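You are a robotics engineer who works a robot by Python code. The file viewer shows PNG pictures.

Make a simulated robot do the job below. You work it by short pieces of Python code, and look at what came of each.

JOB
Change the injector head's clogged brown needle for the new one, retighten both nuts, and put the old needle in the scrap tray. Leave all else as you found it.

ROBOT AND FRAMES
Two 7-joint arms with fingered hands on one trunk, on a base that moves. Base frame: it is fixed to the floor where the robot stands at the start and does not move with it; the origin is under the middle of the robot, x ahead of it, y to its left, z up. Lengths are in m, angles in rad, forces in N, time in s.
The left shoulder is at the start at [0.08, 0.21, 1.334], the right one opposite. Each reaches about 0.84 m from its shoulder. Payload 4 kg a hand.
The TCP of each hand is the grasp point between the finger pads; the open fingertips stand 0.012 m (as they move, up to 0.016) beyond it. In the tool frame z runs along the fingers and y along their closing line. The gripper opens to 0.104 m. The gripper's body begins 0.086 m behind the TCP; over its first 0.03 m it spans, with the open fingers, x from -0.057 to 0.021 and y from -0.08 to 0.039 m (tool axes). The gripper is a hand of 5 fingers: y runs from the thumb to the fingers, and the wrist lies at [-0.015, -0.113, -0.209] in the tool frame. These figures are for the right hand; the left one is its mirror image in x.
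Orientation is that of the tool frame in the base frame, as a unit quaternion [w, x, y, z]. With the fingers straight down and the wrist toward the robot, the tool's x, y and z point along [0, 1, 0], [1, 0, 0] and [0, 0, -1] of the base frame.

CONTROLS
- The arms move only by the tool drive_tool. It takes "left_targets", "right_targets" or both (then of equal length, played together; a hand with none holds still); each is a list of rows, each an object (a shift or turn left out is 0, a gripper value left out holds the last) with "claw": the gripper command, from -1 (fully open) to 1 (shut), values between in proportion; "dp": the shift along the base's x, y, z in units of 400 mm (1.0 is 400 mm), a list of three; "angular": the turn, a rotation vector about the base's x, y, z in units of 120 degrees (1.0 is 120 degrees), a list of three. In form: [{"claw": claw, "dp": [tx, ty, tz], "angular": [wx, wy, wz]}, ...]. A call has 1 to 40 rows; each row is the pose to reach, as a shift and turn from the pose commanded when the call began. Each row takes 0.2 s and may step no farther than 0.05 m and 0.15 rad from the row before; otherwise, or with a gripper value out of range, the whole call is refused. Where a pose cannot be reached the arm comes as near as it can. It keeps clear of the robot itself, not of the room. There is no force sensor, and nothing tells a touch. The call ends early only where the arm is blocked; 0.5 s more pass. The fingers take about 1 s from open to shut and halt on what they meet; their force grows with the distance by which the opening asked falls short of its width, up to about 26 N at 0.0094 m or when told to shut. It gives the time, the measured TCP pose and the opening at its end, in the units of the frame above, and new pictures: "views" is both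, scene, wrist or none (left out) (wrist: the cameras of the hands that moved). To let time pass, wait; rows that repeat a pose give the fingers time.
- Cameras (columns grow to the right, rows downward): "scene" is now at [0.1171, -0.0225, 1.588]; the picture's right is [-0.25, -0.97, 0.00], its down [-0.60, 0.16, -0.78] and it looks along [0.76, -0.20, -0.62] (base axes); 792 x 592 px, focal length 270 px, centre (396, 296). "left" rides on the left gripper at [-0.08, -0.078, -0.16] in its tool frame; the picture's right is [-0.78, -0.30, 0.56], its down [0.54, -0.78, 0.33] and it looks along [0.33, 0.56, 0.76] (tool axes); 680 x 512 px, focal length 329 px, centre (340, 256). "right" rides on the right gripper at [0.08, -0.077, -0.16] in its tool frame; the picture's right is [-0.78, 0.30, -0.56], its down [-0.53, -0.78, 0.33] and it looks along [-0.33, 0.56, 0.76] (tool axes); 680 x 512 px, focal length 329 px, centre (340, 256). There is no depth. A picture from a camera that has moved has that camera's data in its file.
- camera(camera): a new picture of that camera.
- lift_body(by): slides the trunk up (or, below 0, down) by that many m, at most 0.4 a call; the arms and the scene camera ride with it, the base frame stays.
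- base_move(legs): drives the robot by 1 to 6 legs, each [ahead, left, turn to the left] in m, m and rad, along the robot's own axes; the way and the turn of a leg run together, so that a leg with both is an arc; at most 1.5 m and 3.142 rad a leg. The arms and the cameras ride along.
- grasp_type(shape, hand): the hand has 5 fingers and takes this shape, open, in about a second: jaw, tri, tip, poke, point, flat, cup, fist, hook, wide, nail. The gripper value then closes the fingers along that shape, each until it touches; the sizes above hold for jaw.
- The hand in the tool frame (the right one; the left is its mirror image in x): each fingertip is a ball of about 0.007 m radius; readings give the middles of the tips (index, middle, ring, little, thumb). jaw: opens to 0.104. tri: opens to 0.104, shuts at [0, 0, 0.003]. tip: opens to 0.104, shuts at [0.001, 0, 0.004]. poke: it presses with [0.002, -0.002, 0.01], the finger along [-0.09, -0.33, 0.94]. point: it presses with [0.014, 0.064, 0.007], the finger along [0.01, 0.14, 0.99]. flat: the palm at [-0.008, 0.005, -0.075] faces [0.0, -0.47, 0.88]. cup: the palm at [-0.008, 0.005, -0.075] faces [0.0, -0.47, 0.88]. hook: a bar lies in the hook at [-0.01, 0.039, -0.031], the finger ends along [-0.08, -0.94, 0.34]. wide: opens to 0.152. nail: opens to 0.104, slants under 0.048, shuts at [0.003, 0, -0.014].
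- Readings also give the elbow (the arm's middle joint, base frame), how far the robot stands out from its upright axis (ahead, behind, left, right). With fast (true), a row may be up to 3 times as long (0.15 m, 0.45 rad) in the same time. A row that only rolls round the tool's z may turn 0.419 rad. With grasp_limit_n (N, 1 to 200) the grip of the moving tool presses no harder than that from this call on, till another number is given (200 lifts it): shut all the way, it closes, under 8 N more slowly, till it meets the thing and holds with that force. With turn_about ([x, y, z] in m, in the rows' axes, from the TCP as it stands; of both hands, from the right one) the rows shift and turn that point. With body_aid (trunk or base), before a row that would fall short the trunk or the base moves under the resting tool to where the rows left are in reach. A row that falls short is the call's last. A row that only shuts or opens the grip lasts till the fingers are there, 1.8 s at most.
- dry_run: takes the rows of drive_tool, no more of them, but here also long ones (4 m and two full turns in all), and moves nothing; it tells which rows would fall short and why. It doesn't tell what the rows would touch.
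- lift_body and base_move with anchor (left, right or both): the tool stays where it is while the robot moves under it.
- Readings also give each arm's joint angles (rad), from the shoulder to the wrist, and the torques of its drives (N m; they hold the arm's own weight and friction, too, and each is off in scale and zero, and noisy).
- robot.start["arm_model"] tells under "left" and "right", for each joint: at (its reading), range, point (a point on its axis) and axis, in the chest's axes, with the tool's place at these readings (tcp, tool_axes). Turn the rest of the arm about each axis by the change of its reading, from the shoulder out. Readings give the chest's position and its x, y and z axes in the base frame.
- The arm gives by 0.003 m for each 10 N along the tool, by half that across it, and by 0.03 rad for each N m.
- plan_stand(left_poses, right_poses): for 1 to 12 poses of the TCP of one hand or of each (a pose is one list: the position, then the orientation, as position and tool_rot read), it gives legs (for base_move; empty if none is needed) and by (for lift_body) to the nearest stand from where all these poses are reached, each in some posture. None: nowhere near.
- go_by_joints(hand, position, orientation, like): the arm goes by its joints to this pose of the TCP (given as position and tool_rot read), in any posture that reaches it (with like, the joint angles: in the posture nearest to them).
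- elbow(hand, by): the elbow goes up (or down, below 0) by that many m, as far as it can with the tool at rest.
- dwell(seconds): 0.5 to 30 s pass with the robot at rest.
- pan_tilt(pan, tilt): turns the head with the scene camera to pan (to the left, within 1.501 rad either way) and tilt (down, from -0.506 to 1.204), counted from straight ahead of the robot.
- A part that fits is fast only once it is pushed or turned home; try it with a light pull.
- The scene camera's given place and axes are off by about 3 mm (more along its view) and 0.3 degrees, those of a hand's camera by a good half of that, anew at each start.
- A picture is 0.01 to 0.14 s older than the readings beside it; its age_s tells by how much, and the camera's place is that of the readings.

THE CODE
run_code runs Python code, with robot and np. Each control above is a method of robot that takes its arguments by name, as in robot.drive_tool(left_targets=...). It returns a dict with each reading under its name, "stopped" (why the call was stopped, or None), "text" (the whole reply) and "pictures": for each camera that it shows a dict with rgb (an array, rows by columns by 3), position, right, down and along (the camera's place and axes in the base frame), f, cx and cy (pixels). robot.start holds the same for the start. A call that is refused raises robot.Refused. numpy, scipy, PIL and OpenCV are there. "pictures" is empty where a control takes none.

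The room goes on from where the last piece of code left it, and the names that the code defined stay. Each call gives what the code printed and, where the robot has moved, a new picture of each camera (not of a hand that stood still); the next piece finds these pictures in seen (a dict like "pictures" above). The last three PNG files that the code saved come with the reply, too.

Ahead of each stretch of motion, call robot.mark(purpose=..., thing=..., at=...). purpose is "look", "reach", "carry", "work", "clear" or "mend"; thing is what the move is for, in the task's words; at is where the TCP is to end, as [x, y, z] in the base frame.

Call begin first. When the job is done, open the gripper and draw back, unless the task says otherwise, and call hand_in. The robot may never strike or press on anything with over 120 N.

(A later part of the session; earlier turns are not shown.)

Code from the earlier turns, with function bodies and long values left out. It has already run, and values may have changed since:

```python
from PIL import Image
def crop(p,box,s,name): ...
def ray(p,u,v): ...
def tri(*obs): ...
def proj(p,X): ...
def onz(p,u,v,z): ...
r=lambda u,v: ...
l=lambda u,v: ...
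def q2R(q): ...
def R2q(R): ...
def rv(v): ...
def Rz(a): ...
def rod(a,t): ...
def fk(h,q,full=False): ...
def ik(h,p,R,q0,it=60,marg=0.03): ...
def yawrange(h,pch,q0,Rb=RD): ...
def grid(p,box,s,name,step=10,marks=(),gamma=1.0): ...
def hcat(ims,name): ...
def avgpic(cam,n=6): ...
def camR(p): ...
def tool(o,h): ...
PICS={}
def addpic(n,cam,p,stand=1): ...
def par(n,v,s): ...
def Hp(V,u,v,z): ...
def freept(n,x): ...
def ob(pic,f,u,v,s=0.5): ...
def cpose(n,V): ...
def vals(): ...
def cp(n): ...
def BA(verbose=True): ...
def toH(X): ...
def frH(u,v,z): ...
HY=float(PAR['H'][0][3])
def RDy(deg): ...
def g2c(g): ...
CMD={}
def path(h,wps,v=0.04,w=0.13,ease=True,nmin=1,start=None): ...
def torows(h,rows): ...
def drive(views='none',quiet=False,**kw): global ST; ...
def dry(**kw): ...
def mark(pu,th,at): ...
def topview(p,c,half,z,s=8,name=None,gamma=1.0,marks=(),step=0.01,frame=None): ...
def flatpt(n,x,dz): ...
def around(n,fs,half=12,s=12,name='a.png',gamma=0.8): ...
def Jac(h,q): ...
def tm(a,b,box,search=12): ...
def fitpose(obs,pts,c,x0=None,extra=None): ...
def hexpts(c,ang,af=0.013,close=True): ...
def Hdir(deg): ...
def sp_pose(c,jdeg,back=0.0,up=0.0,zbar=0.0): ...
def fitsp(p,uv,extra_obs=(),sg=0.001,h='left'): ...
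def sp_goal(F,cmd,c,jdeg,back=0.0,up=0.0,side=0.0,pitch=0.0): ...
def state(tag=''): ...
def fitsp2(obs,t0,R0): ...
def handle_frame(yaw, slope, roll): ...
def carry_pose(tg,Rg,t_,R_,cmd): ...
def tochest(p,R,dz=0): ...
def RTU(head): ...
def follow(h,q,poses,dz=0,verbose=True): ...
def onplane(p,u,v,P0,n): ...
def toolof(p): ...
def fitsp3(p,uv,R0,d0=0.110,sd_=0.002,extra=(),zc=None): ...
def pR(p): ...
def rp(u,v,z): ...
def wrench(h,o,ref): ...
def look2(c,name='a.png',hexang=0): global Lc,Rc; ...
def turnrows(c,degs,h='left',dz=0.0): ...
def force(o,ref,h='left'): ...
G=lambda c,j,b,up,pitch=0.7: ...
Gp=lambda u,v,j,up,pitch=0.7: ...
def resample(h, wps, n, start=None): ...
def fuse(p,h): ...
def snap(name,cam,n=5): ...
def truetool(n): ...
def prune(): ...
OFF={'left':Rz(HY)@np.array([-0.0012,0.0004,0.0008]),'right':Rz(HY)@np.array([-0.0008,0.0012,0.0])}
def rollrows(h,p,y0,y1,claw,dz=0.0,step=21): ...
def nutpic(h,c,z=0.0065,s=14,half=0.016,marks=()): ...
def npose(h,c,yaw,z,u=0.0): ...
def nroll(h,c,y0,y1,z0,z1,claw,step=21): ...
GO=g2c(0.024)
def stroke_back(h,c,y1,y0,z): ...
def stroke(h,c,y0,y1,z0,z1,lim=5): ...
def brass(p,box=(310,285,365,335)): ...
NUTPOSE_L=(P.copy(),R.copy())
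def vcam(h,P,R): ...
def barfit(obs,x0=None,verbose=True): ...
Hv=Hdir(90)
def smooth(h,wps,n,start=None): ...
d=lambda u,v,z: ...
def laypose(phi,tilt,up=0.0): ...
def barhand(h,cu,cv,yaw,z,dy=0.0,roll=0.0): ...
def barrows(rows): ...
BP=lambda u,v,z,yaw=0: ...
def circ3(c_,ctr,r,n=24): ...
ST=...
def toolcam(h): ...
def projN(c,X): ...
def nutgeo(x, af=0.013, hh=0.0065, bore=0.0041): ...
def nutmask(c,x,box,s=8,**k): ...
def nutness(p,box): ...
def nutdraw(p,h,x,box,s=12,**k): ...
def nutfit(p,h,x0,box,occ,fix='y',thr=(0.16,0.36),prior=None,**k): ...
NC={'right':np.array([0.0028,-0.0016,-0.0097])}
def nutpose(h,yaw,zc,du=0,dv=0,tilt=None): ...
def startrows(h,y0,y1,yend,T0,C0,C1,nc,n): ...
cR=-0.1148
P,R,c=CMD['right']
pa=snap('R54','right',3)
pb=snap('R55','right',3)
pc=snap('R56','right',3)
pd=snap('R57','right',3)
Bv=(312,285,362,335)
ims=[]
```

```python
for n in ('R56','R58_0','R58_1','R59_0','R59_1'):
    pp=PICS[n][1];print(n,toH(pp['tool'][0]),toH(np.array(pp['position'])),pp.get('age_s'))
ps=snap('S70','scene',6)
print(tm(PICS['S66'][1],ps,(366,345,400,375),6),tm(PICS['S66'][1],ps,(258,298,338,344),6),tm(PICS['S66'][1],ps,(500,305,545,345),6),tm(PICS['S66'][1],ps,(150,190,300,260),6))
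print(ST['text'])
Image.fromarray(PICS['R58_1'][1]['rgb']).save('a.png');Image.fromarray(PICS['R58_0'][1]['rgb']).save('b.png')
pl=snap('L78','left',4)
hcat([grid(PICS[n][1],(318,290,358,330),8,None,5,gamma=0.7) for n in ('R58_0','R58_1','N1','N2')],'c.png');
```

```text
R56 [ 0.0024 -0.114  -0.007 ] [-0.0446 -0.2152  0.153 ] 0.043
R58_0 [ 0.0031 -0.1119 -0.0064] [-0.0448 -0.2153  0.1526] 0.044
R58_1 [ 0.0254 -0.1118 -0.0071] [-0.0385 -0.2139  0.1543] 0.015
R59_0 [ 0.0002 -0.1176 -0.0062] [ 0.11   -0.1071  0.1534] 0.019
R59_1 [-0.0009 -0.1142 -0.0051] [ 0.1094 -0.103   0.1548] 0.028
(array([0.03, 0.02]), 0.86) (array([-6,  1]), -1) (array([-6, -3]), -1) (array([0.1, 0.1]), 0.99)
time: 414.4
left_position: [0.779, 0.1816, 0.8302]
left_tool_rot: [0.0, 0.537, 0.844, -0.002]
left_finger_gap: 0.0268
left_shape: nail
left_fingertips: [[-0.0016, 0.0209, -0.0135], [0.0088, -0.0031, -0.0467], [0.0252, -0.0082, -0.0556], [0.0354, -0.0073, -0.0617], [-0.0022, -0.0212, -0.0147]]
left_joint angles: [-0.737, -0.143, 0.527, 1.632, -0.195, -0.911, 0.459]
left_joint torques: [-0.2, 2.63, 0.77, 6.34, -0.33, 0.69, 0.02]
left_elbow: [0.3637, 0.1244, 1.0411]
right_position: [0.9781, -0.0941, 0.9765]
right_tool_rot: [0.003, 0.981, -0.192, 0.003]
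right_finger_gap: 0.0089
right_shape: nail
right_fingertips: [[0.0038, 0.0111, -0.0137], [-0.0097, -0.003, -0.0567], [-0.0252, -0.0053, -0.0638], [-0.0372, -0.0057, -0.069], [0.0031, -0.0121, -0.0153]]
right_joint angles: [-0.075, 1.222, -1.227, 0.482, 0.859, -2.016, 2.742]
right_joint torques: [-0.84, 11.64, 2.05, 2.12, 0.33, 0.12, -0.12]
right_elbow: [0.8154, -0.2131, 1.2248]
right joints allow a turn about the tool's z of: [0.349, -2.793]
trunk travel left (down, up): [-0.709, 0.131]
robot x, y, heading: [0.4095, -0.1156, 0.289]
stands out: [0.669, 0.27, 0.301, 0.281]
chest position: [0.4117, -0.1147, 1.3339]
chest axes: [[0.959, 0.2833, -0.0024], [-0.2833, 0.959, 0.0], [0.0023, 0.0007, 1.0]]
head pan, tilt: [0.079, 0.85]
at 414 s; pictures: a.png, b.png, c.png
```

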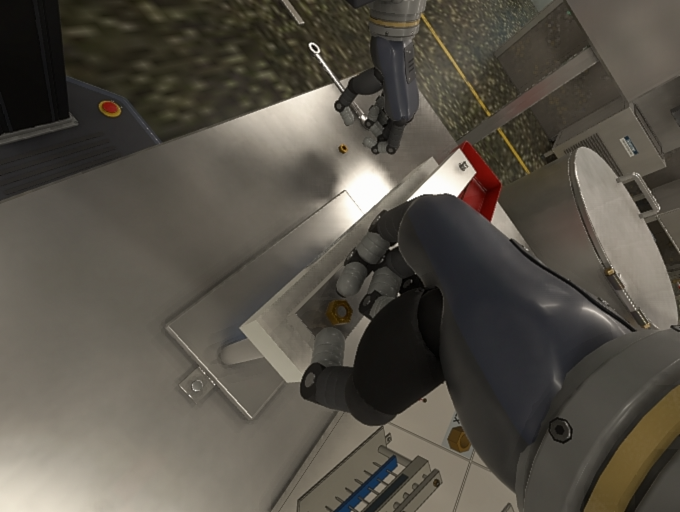

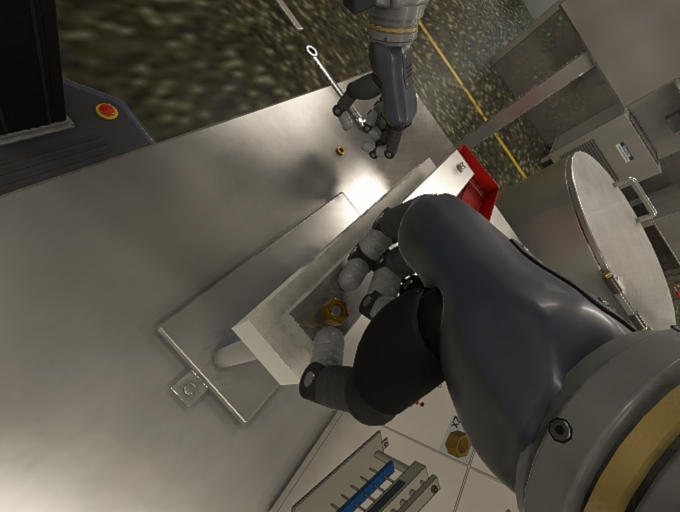

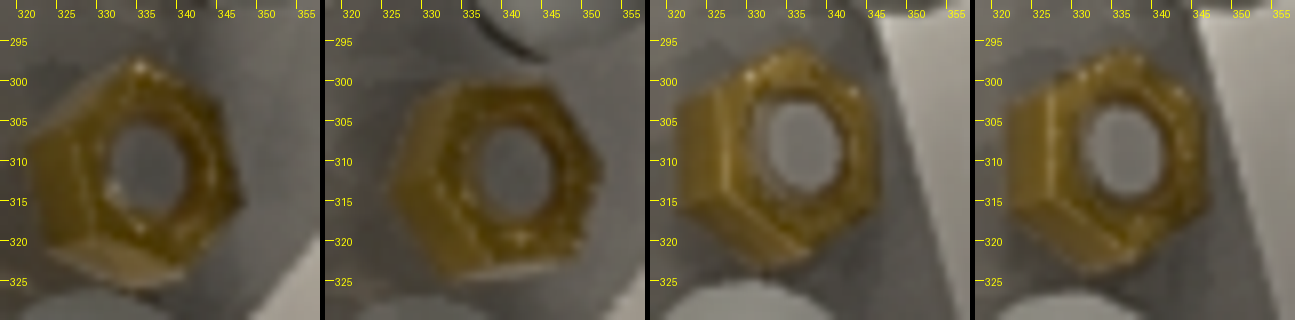

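```python
print(tm(PICS['S46'][1],ps,(258,298,338,344),6),tm(PICS['S46'][1],ps,(512,305,545,345),6))
o=drive(right=[(*npose('right',cR,-129,-0.0055),GO)])
pr=snap('R60','right',6)
def studfit(name,h):
    """top view at several heights: nut top and stud top"""
    return topview(cp(name),(0,0.1148 if h=='left' else -0.1148),(0.013,0.013),0.0072,s=13,step=0.005,gamma=0.7)
hcat([grid(PICS[n][1],(318,290,358,330),8,None,5,gamma=0.7) for n in ('R60','N1','N2','Nn')],'a.png')
hcat([studfit(n,'right') for n in ('R60','N1','N2','R8')],'b.png');
```

```text
(array([-0.1 , -0.07]), 0.97) (array([ 6, -6]), -1)
right t 415.1 H [-0.0021 -0.1131 -0.0047] err mm [-0.5  1.6  1.1] rot mrad [-1.  3. -1.] gap 0.0168 q [-0.08  1.22 -1.22  0.48  0.86 -2.02  2.74]
at 415 s; pictures: scene, right, a.png, b.png
```

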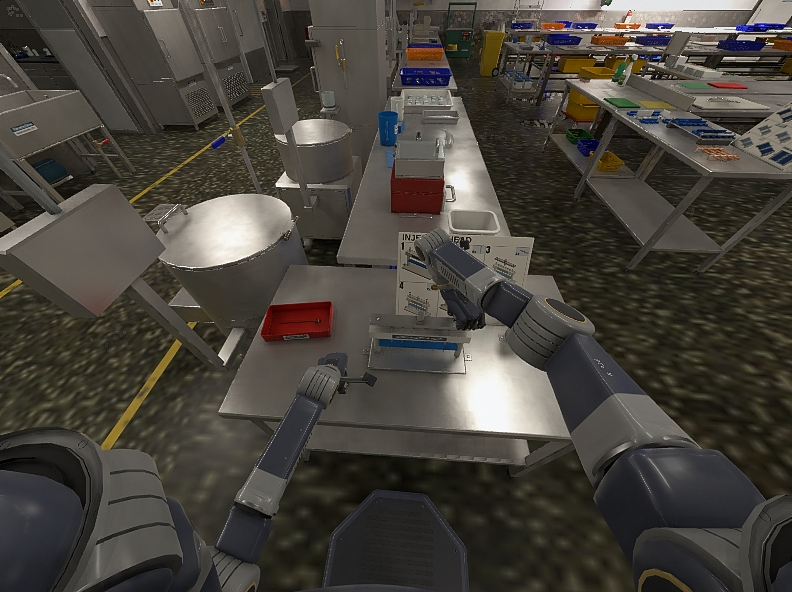

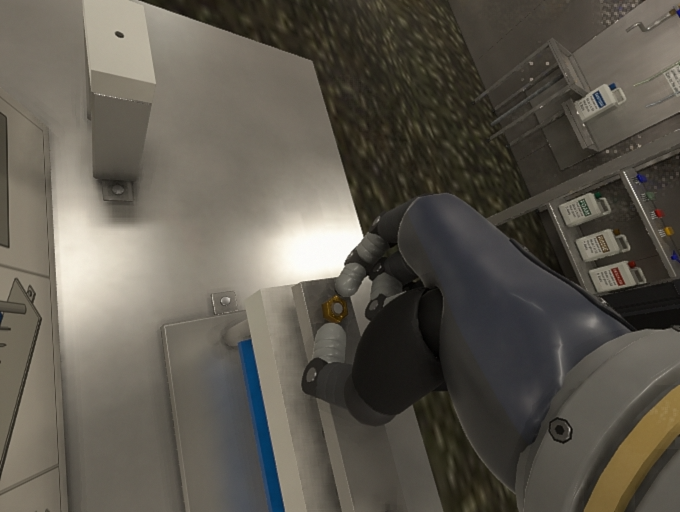

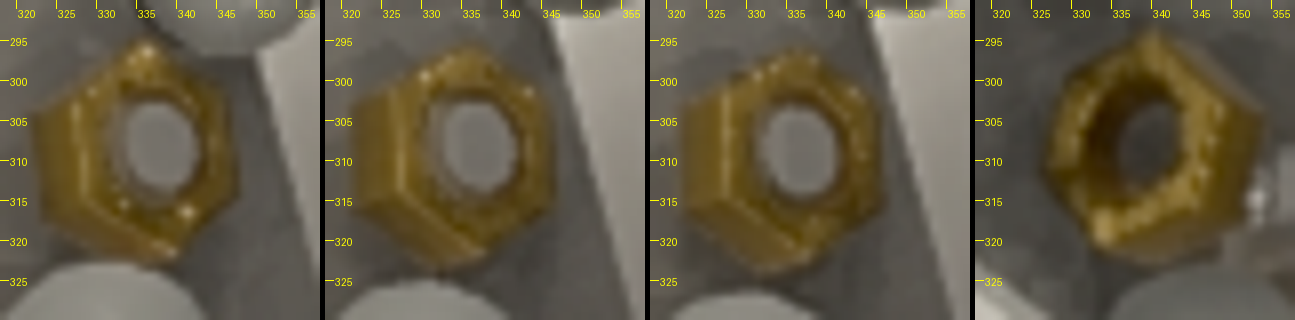

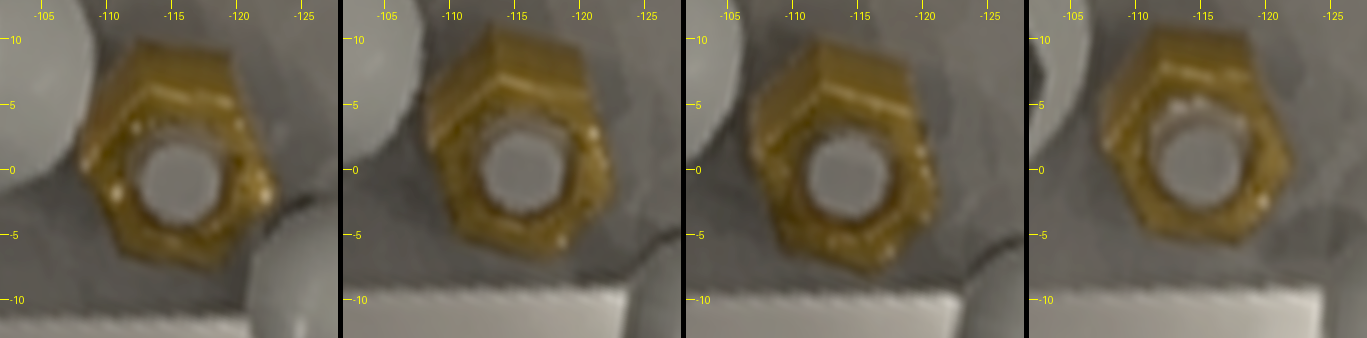

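```python
def windback(h,c,y1,y0,z1,z0,zhi=-0.0025):
    sg=np.sign(y0-y1);n=int(np.ceil((abs(y0-y1)-16)/23))
    rows=[(*npose(h,c,y1+sg*8,zhi),GO)]+[(*npose(h,c,y,zhi),GO) for y in np.linspace(y1+sg*8,y0-sg*8,n+1)[1:]]+[(*npose(h,c,y0,z0),GO)]
    return drive(**{h:rows})
o=windback('right',cR,-129,111,-0.0055,-0.0052)
pa=snap('R61','right',4)
o=stroke('right',cR,111,-129,-0.0052,-0.0055)
pb=snap('R62','right',4)
hcat([grid(p_,Bv,9,None,5,gamma=0.7) for p_ in (pa,pb,PICS['R59_1'][1])],'a.png');
```

```text
right t 419.4 H [ 0.0035 -0.1132 -0.0053] err mm [-0.2  1.2  0.2] rot mrad [ 4.  4. -2.] gap 0.0239 q [ 0.41  1.25 -1.49  0.69  1.95 -1.47 -1.76]
  shut: gap 0.0075 tips [0.0029, 0.0099, -0.0129] [0.0032, -0.014, -0.0144] t 420.9
right t 424.0 H [-0.0028 -0.1137 -0.005 ] err mm [-1.2  1.   0.8] rot mrad [-3. -1. -3.] gap 0.008 q [-0.07  1.21 -1.2   0.49  0.84 -2.02  2.74]
  end tips [0.0034, 0.0116, -0.013] [0.0024, -0.0135, -0.0157] [-0.66, 13.14, 1.88, 1.51, -0.14, 0.48, 0.0]
at 424 s; pictures: scene, right, a.png
```

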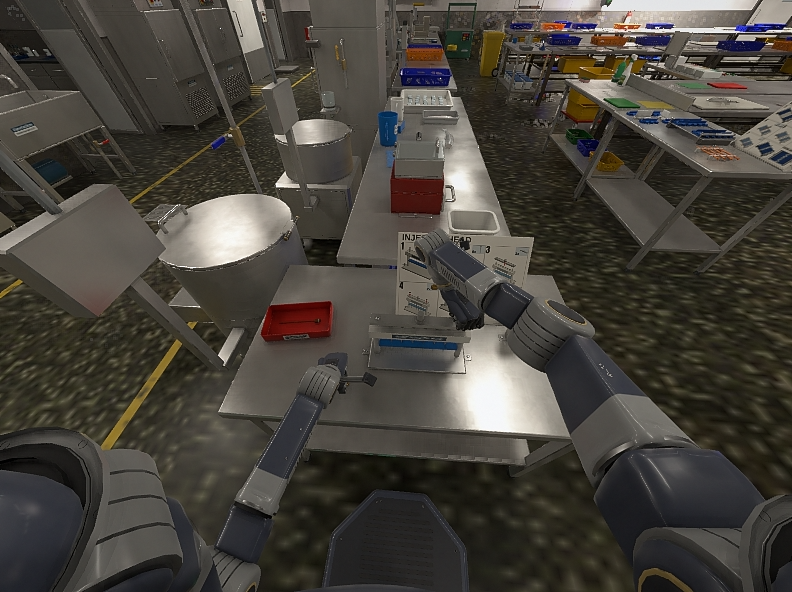

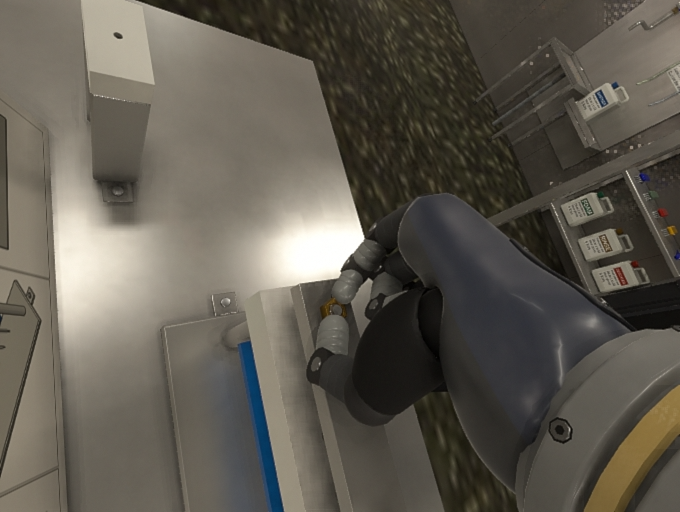

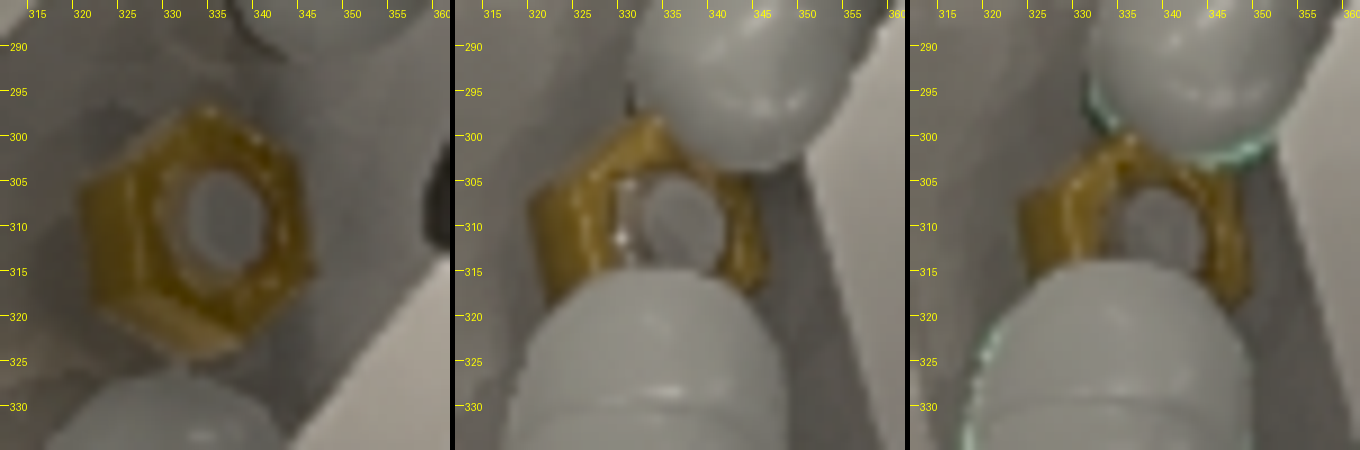

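```python
o=windback('right',cR,-129,-8,-0.0055,-0.0054)
pa=snap('R63','right',4)
o=stroke('right',cR,-8,-53,-0.0054,-0.0055)
pb=snap('R64','right',4)
hcat([grid(p_,Bv,9,None,5,gamma=0.7) for p_ in (pa,pb)],'a.png')
hcat([studfit(n,'right') for n in ('R63','R64','R9')],'b.png');
```

```text
right t 425.9 H [ 0.0002 -0.1173 -0.0051] err mm [-1.3  1.9  0.6] rot mrad [-3.  1.  3.] gap 0.0241 q [ 0.65  1.3  -1.84  1.59  0.62 -1.11  1.38]
  shut: gap 0.0087 tips [0.0022, 0.0113, -0.0127] [0.0035, -0.0127, -0.0159] t 427.2
right t 428.5 H [-0.0011 -0.1166 -0.0047] err mm [-0.3  1.9  1.1] rot mrad [ 0. -2.  3.] gap 0.0076 q [ 0.37  1.2  -1.66  1.37  0.62 -1.67  1.97]
  end tips [0.004, 0.0113, -0.0131] [0.0013, -0.013, -0.0145] [-1.1, 8.09, 3.44, 0.87, 0.05, -0.03, -0.09]
at 428 s; pictures: scene, right, a.png, b.png
```

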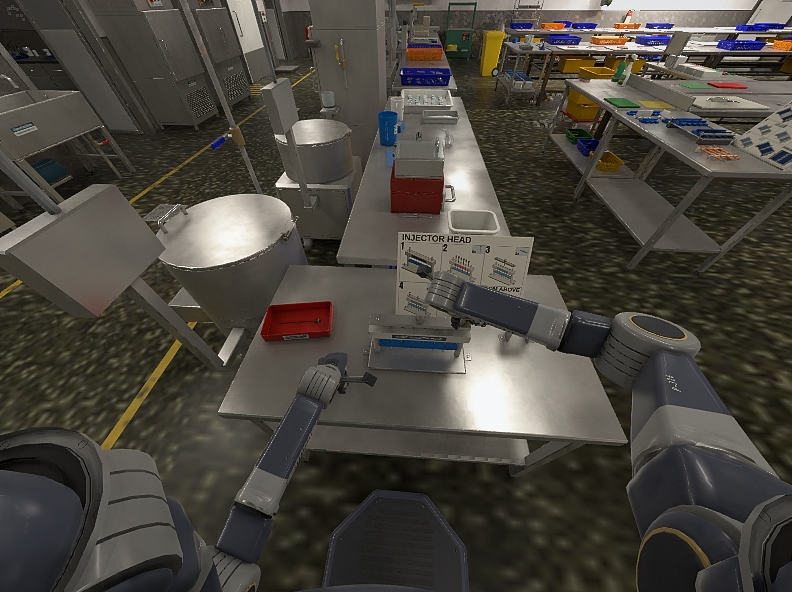

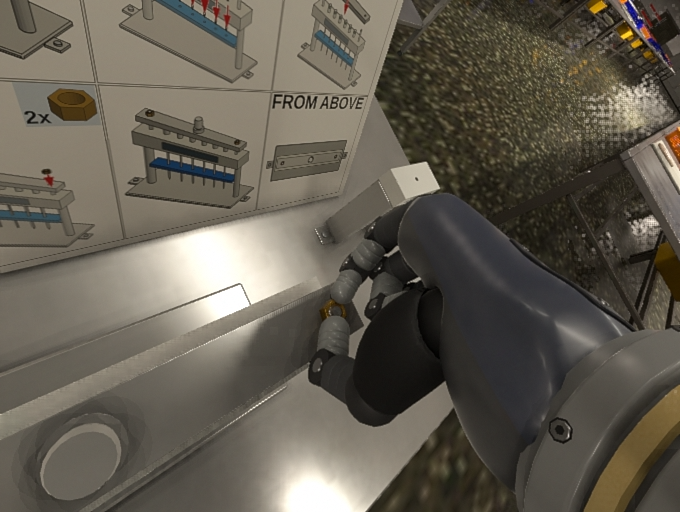

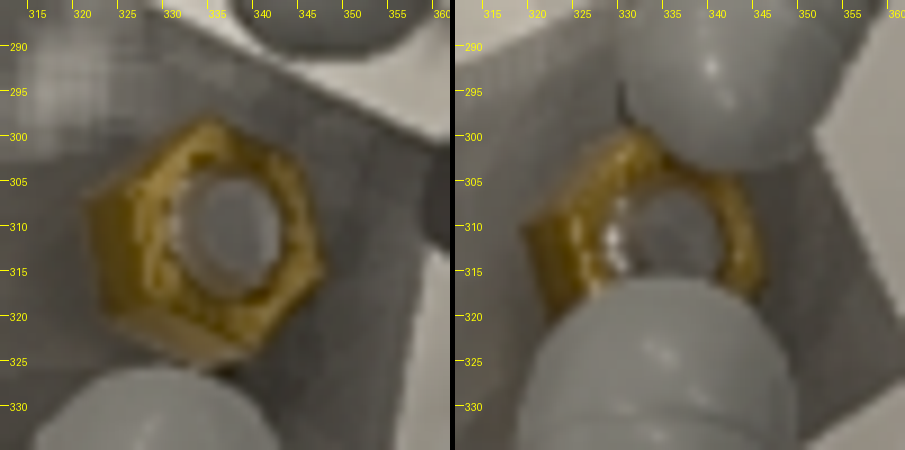

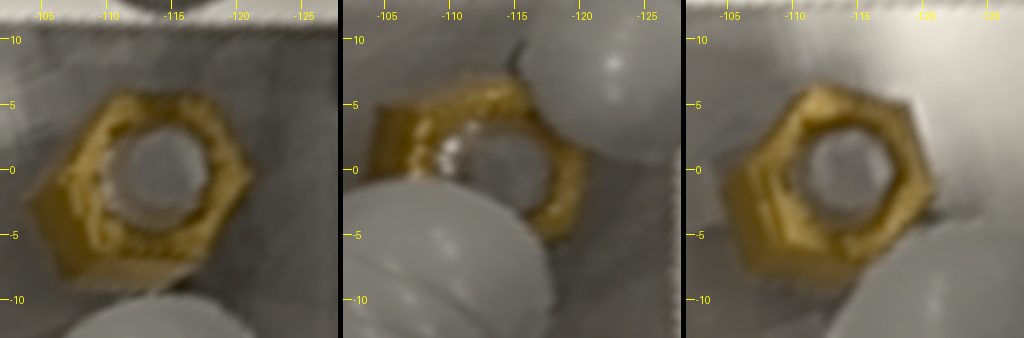

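```python
o=drive(right=nroll('right',cR,-53,-78,-0.0055,-0.0056,1.0,step=14))
print(o['right_fingertips'][0],o['right_fingertips'][4])
pb2=snap('R65','right',4)
hcat([grid(p_,Bv,9,None,5,gamma=0.7) for p_ in (pb,pb2)],'a.png')
hcat([studfit(n,'right') for n in ('R64','R65')],'b.png');
```

```text
right t 429.5 H [-0.0027 -0.117  -0.0055] err mm [-1.1  0.4  0.4] rot mrad [-4.  4. -2.] gap 0.0081 q [ 0.2   1.18 -1.52  1.12  0.69 -1.87  2.24]
[0.004, 0.0113, -0.0131] [0.001, -0.0127, -0.015]
at 429 s; pictures: scene, right, a.png, b.png
```

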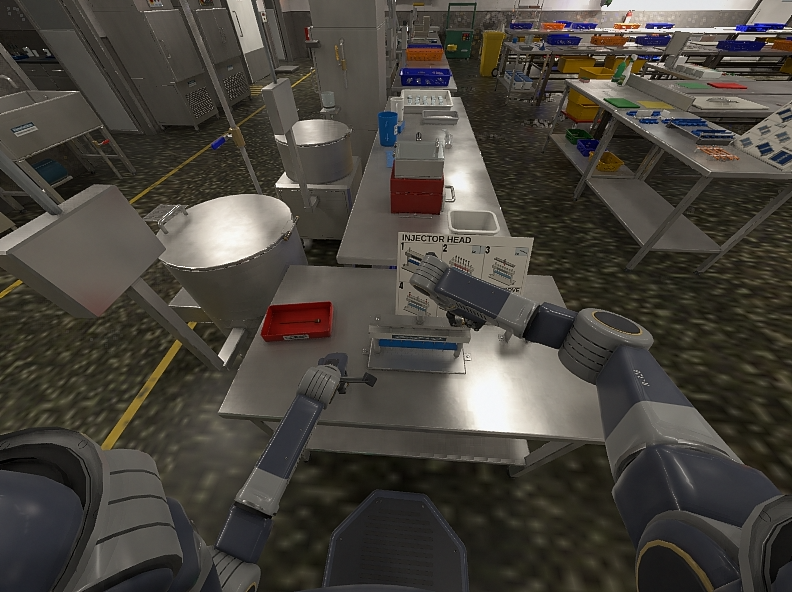

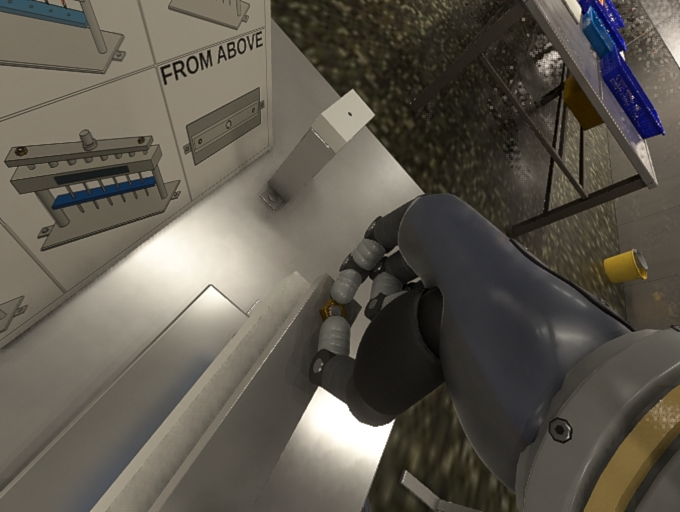

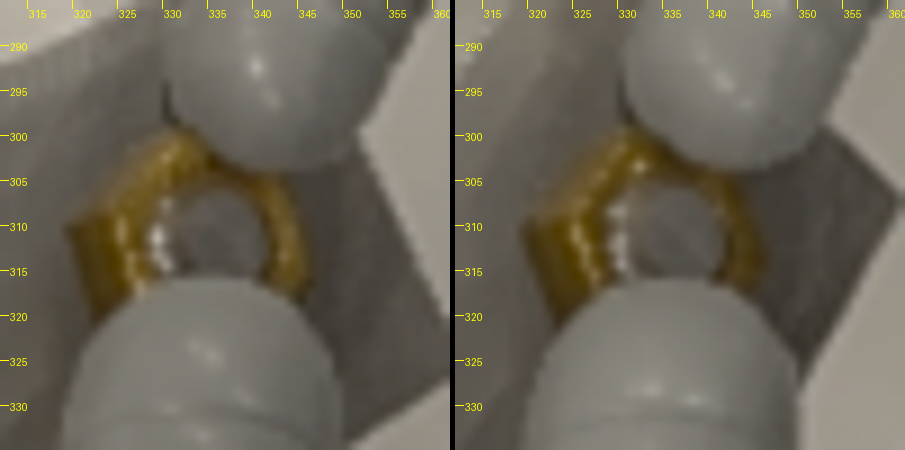

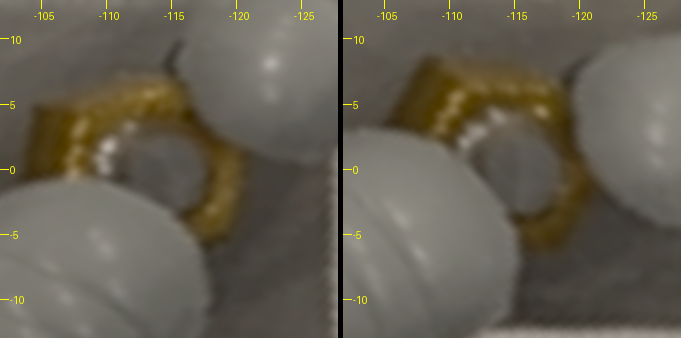

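```python
o=drive(right=nroll('right',cR,-78,-126,-0.0056,-0.0057,1.0,step=16))
print(o['right_fingertips'][0],o['right_fingertips'][4])
pb3=snap('R66','right',4)
hcat([grid(p_,Bv,9,None,5,gamma=0.7) for p_ in (pb2,pb3)],'a.png')
hcat([studfit(n,'right') for n in ('R65','R66','R8')],'b.png');
```

```text
right t 430.6 H [-0.0043 -0.1121 -0.004 ] err mm [-2.7  2.8  2. ] rot mrad [0. 9. 3.] gap 0.008 q [-0.06  1.21 -1.22  0.52  0.83 -2.02  2.7 ]
[0.004, 0.0113, -0.0131] [0.0015, -0.0122, -0.0162]
at 431 s; pictures: scene, right, a.png, b.png
```

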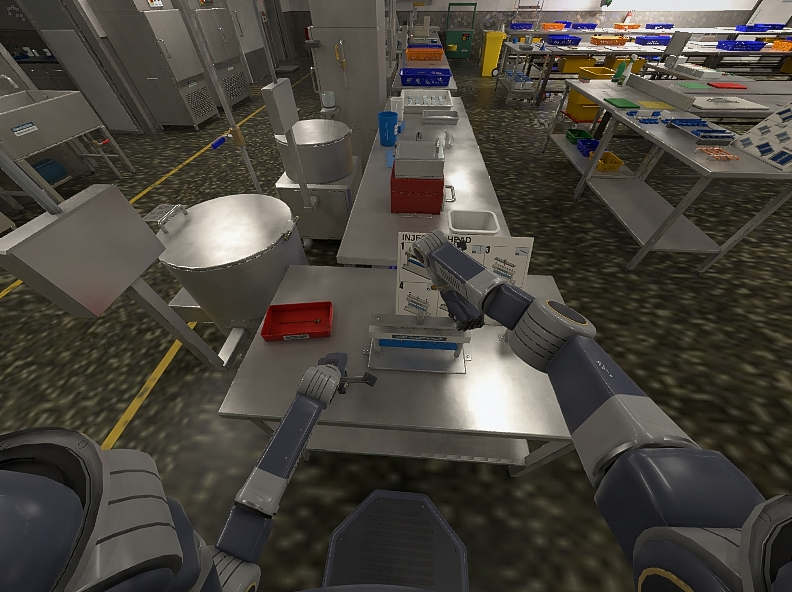

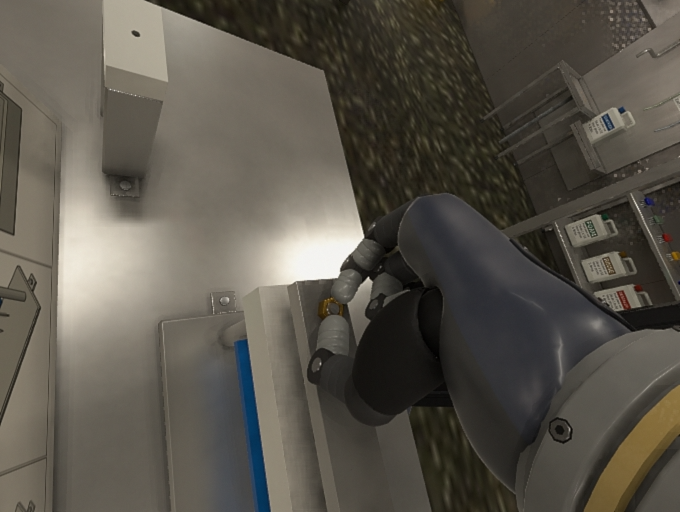

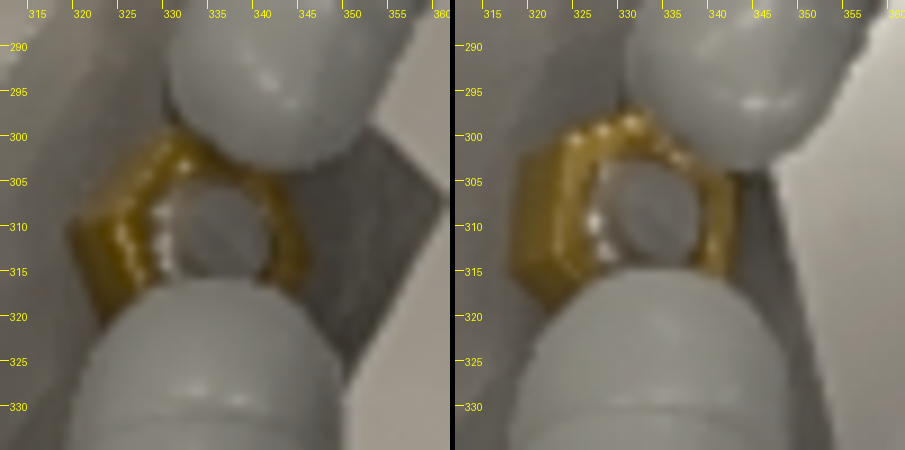

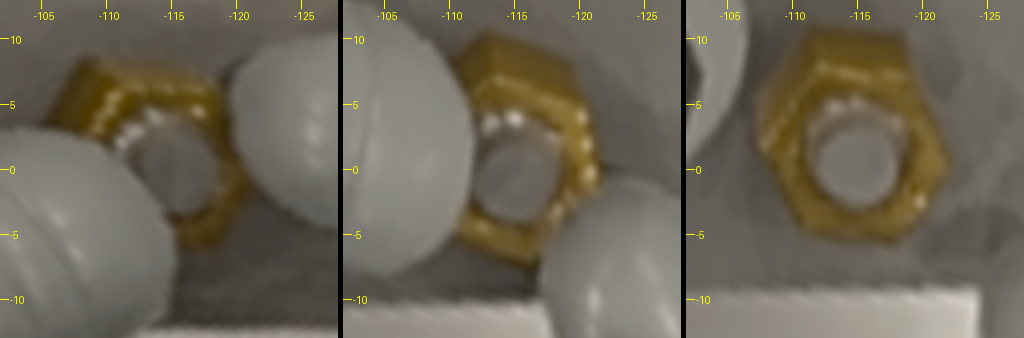

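```python
P,R,c=CMD['right']
mark('clear','right nut',frH(-0.03,-0.16,0.15))
o=drive(right=[(P+[0,0,0.001],R,GO)],quiet=True)
pr=snap('R67','right',5)
R5c=PICS['R5'][1].get('cmd');print(toH(R5c[0]) if R5c else None)
tgt=R5c if R5c else (frH(-0.03,-0.16,0.15),RDy(20))
rr=smooth('right',[(P+[0,0,0.018],RDy(-116),GO),(frH(-0.008,-0.125,0.06),RDy(-60),GO),(tgt[0],tgt[1],GO)],26)
dry(right=rr)
o=drive(right=rr)
pR=snap('R68','right',5)
hcat([studfit('R67','right'),topview(cp('R68'),(0,-0.1148),(0.013,0.013),0.0062,s=13,step=0.005,gamma=0.7),topview(cp('R5'),(0,-0.1148),(0.013,0.013),0.0062,s=13,step=0.005,gamma=0.7)],'a.png');
```

```text
[-0.0294 -0.1596  0.1495]
every row is in reach
right fingertips at the last pose, as now bent (base frame): [[0.976, -0.131, 1.144], [0.965, -0.153, 1.186], [0.973, -0.168, 1.193], [0.979, -0.178, 1.199], [0.946, -0.154, 1.146]]
right t 437.1 H [-0.0292 -0.1578  0.1492] err mm [ 0.3  1.8 -0.4] rot mrad [-1. -1.  2.] gap 0.0238 q [ 0.98  1.6  -1.57  1.8   1.27 -1.    0.55]
at 437 s; pictures: scene, right, a.png
```

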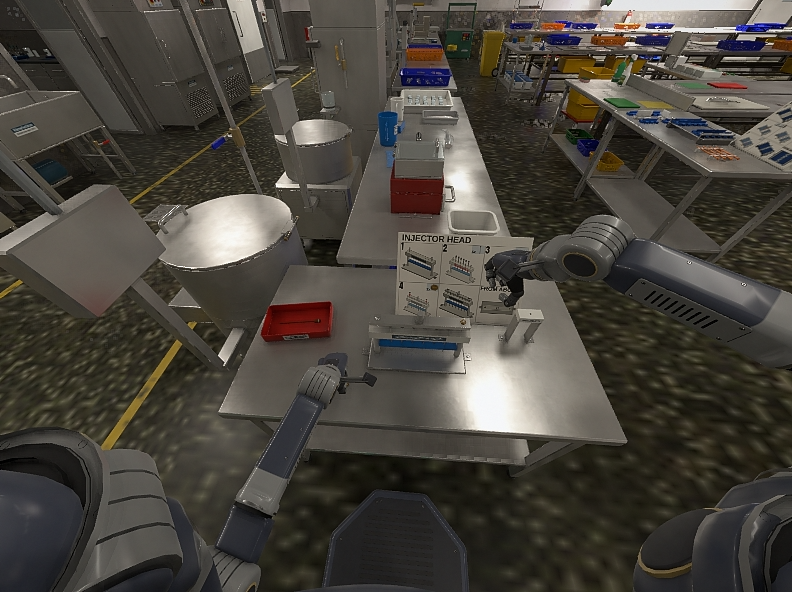

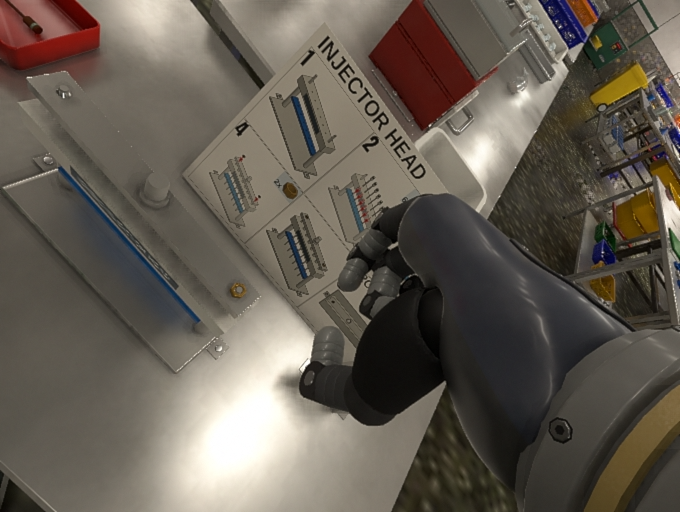

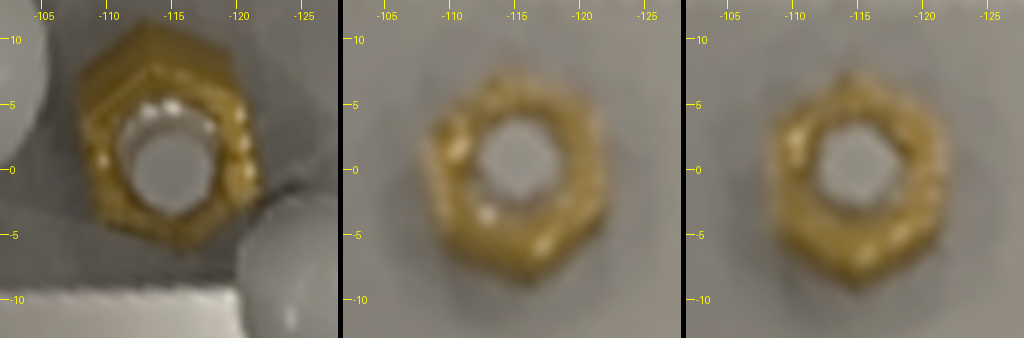

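```python
q=cp('L77');t,Rt=truetool('L77');P,R,c=CMD['left']
Xn=frH(-0.1118,0.2049,-0.1738)
Rp=rv(np.radians(-3)*Hdir(92))@RDy(2);tipc=np.array([-0.0028,-0.0016,-0.014])
off=np.array([*(t-P)[:2],0])*0.6+OFF['left']*[0.4,0.4,0]
Pp=Xn-Rp@tipc-off;Pp[2]=frH(0,0,-0.1912)[2]
print(toH(Pp),toH(NUTPOSE_L[0]))
mark('reach','left nut',Pp)
TQL=np.array(ST['left_joint torques'])
o=drive(left=smooth('left',[(Pp+[0,0,0.012],Rp,g2c(0.024)),(Pp,Rp,g2c(0.024))],6))
pl0=snap('L79','left',3);t,Rt=truetool('L79');tp=np.array(ST['left_fingertips']);print(tp[0],tp[4],toH(t+Rt@tp[0]),toH(t+Rt@tp[4]),force(o,TQL,'left'))
BL=np.array([320,290,362,330])
xl=nutfit(pl0,'left',np.array([-0.0028,-0.0016,-0.0102,0.05,0,0.0]),BL,[],fix='z',hh=0.006,bore=0.0001)
hcat([grid(pl0,(305,275,375,345),9,None,5,gamma=0.7),nutdraw(pl0,'left',xl,BL,12,hh=0.006,bore=0.004)],'a.png');
```

```text
[-0.1076  0.2063 -0.1912] [-0.1085  0.2062 -0.1895]
left t 438.7 H [-0.1103  0.2054 -0.1875] err mm [-2.6 -1.   3.7] rot mrad [ 1. -4.  1.] gap 0.0246 q [-0.74 -0.17  0.53  1.5  -0.17 -0.68  0.39]
[-0.002   0.0194 -0.0145] [-0.0015 -0.0203 -0.016 ] [-0.0919  0.2046 -0.1726] [-0.1316  0.2036 -0.1733] [ 0.8 -0.5 -3.8]
centre mm [ -1.2  -1.2 -10.1] tilt x,y spin deg [ 7.9  0.3 -1.1] cost 12.7
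at 439 s; pictures: scene, left, a.png
```

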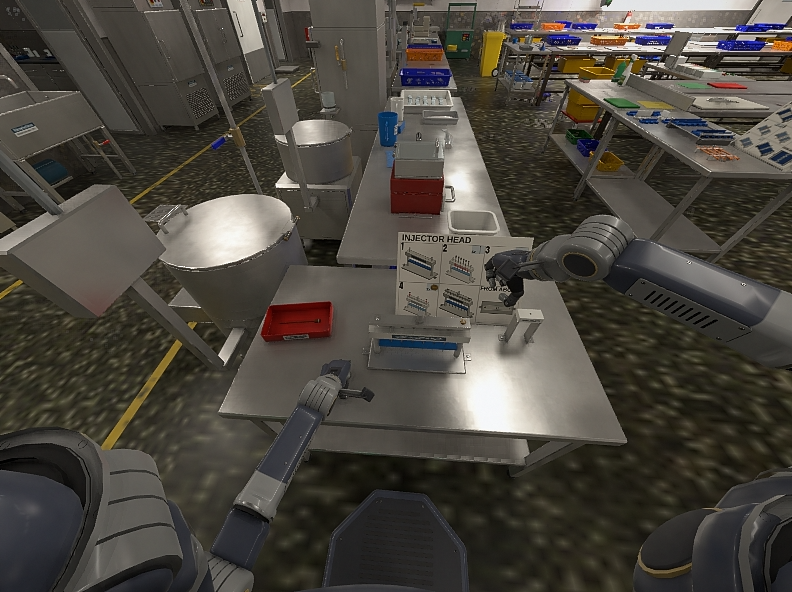

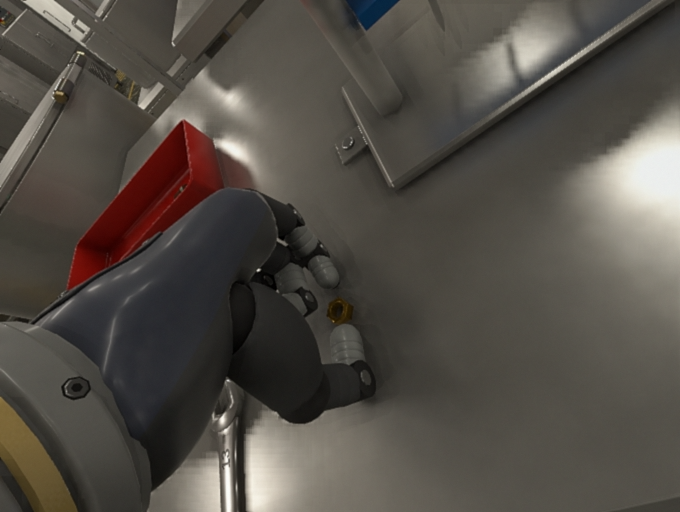

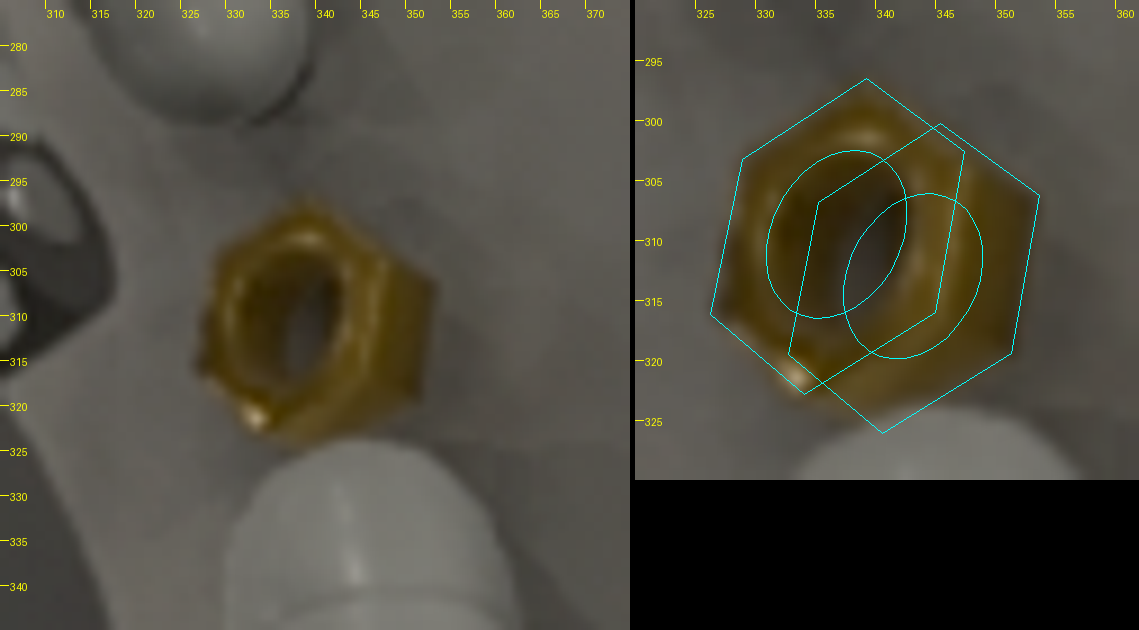

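```python
Pp=Pp+0.0012*Hv
o=drive(left=[(Pp,Rp,g2c(0.024)),(Pp,Rp,1.0)],grasp_limit_n=5)
pl=snap('L80','left',3);t,Rt=truetool('L80');tp=np.array(ST['left_fingertips']);print(tp[0],tp[4],toH(t+Rt@tp[0]),toH(t+Rt@tp[4]),force(o,TQL,'left'))
mark('carry','left nut',frH(0,0.1148,0.0))
o=drive(left=[(Pp+[0,0,z],Rp,1.0) for z in (0.004,0.009,0.016)])
print(o['left_fingertips'][0],o['left_fingertips'][4])
pl2=snap('L81','left',4)
hcat([grid(pl,BL,10,None,5,gamma=0.7),grid(pl2,BL,10,None,5,gamma=0.7),grid(PICS['L46'][1],BL,10,None,5,gamma=0.7)],'a.png');
```

```text
left t 440.4 H [-0.1091  0.2075 -0.1881] err mm [-1.5 -0.   3.1] rot mrad [ 1. -4.  1.] gap 0.0087 q [-0.74 -0.18  0.53  1.5  -0.16 -0.68  0.39]
[-0.0043  0.0105 -0.013 ] [-0.0029 -0.013  -0.0164] [-0.0995  0.2037 -0.1752] [-0.1232  0.2042 -0.1731] [ 1.3 -0.6 -4.2]
left t 441.4 H [-0.1104  0.2078 -0.1742] err mm [-2.8  0.3  1. ] rot mrad [ 2. -2.  1.] gap 0.0087 q [-0.74 -0.18  0.53  1.56 -0.15 -0.73  0.37]
[-0.0034, 0.0107, -0.0137] [-0.0027, -0.0127, -0.0148]
at 441 s; pictures: scene, left, a.png
```

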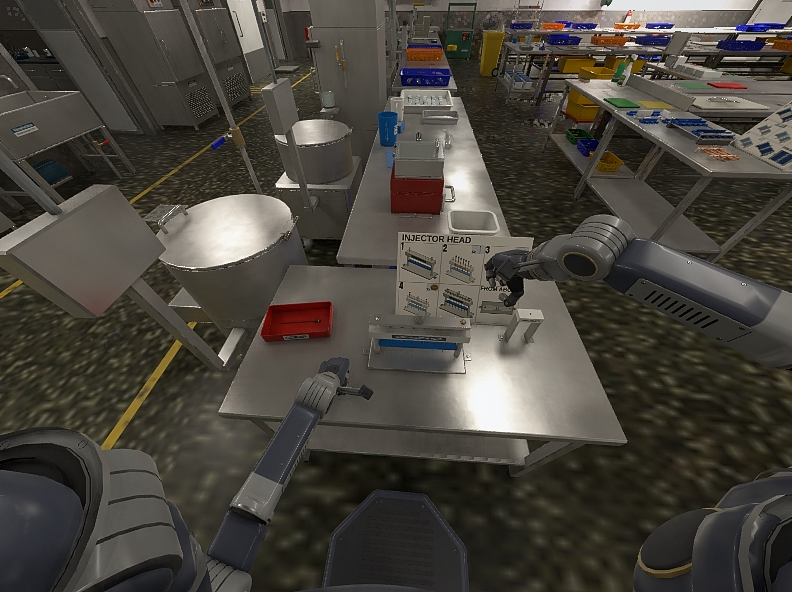

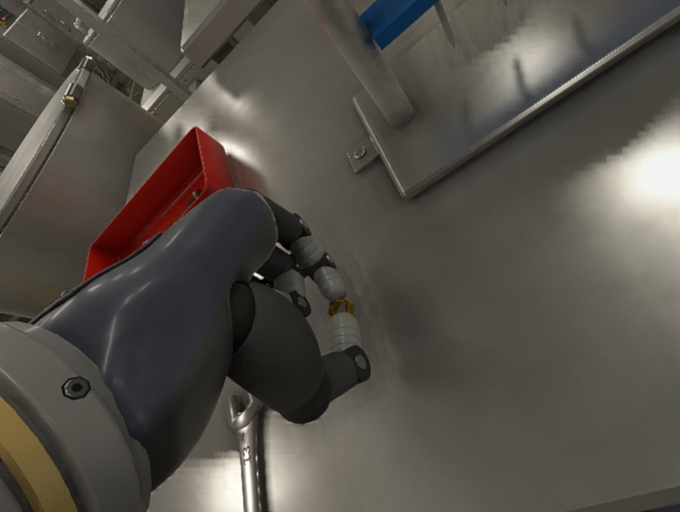

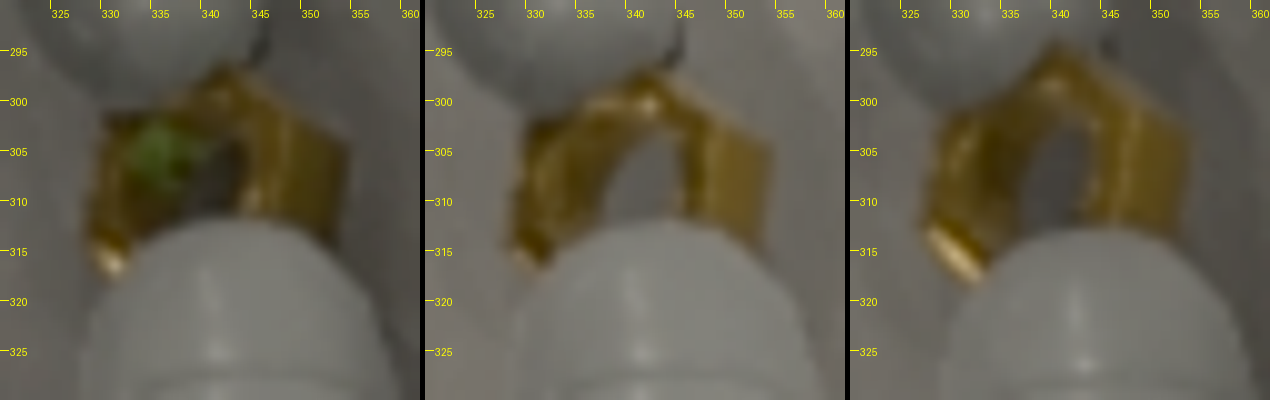

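```python
thumbL=[(326,326),(329,319.5),(333,315),(338,312.3),(343,311.5),(349,312.5),(354,316),(358,322),(360,332),(326,332)]
idxL=[(320,288),(322,294),(326,299),(332,301.3),(338,300),(343,297),(346,293),(346,288)]
xl81=nutfit(pl2,'left',np.array([-0.0024,-0.001,-0.0098,0,0,0.0]),BL,[thumbL,idxL],hh=0.006,bore=0.004)
NC['left']=np.array([xl81[0],xl81[1],-0.009])
Ph,Rh=nutpose('left',114,0.0152)
rl=smooth('left',[(frH(-0.106,0.203,-0.10),RDy(22),1.0),(frH(-0.085,0.18,-0.005),RDy(54),1.0),(frH(-0.033,0.138,0.027),RDy(89),1.0),(Ph+[0,0,0.012],RDy(108),1.0),(Ph,Rh,1.0)],20)
dry(left=rl)
o=drive(left=rl)
print(o['left_fingertips'][0],o['left_fingertips'][4])
pl=snap('L82','left',5);q=cp('L82');t,Rt=truetool('L82');pR=snap('R69','right',5)
xl82=nutfit(pl,'left',xl81,BL,[thumbL,idxL],hh=0.006,bore=0.0040)
print('nut centre',toH(t+Rt@xl82[:3]),'axis',np.degrees(Rz(-HY)@Rt@rv(np.r_[xl82[3:5],0])@[0,0,1]).round(1))
hcat([grid(pl,(312,283,382,343),8,None,5,gamma=0.7,marks=[circ3(q,(0,0.1148,0.0072),0.003),circ3(q,(0,0.1148,0.0),0.0048)]),nutdraw(pl,'left',xl82,BL,11,hh=0.006,bore=0.004)],'a.png')
grid(pR,(30,50,110,120),10,'b.png',5,gamma=0.7,marks=[proj(cp('R69'),t+Rt@xl82[:3])]);
```

```text
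centre mm [-1.7 -0.8 -9.2] tilt x,y spin deg [-6.   5.6 -0.3] cost 5.5
every row is in reach
left fingertips at the last pose, as now bent (base frame): [[0.905, 0.134, 1.002], [0.905, 0.115, 1.045], [0.895, 0.102, 1.052], [0.886, 0.094, 1.057], [0.921, 0.116, 1.003]]
left t 446.3 H [-0.0021  0.1133  0.0053] err mm [-1.  -0.2 -0. ] rot mrad [ 0.  0. -5.] gap 0.0084 q [-0.61  1.1   0.68  0.56 -1.12 -1.96  2.17]
[-0.0025, 0.0103, -0.0136] [-0.0027, -0.0127, -0.0148]
centre mm [-1.  -0.6 -6.2] tilt x,y spin deg [-21.    8.6   2. ] cost 13.9
nut centre [-0.0008  0.1133  0.012 ] axis [-15.9  15.3 -52.9]
at 446 s; pictures: scene, left, a.png, b.png
```

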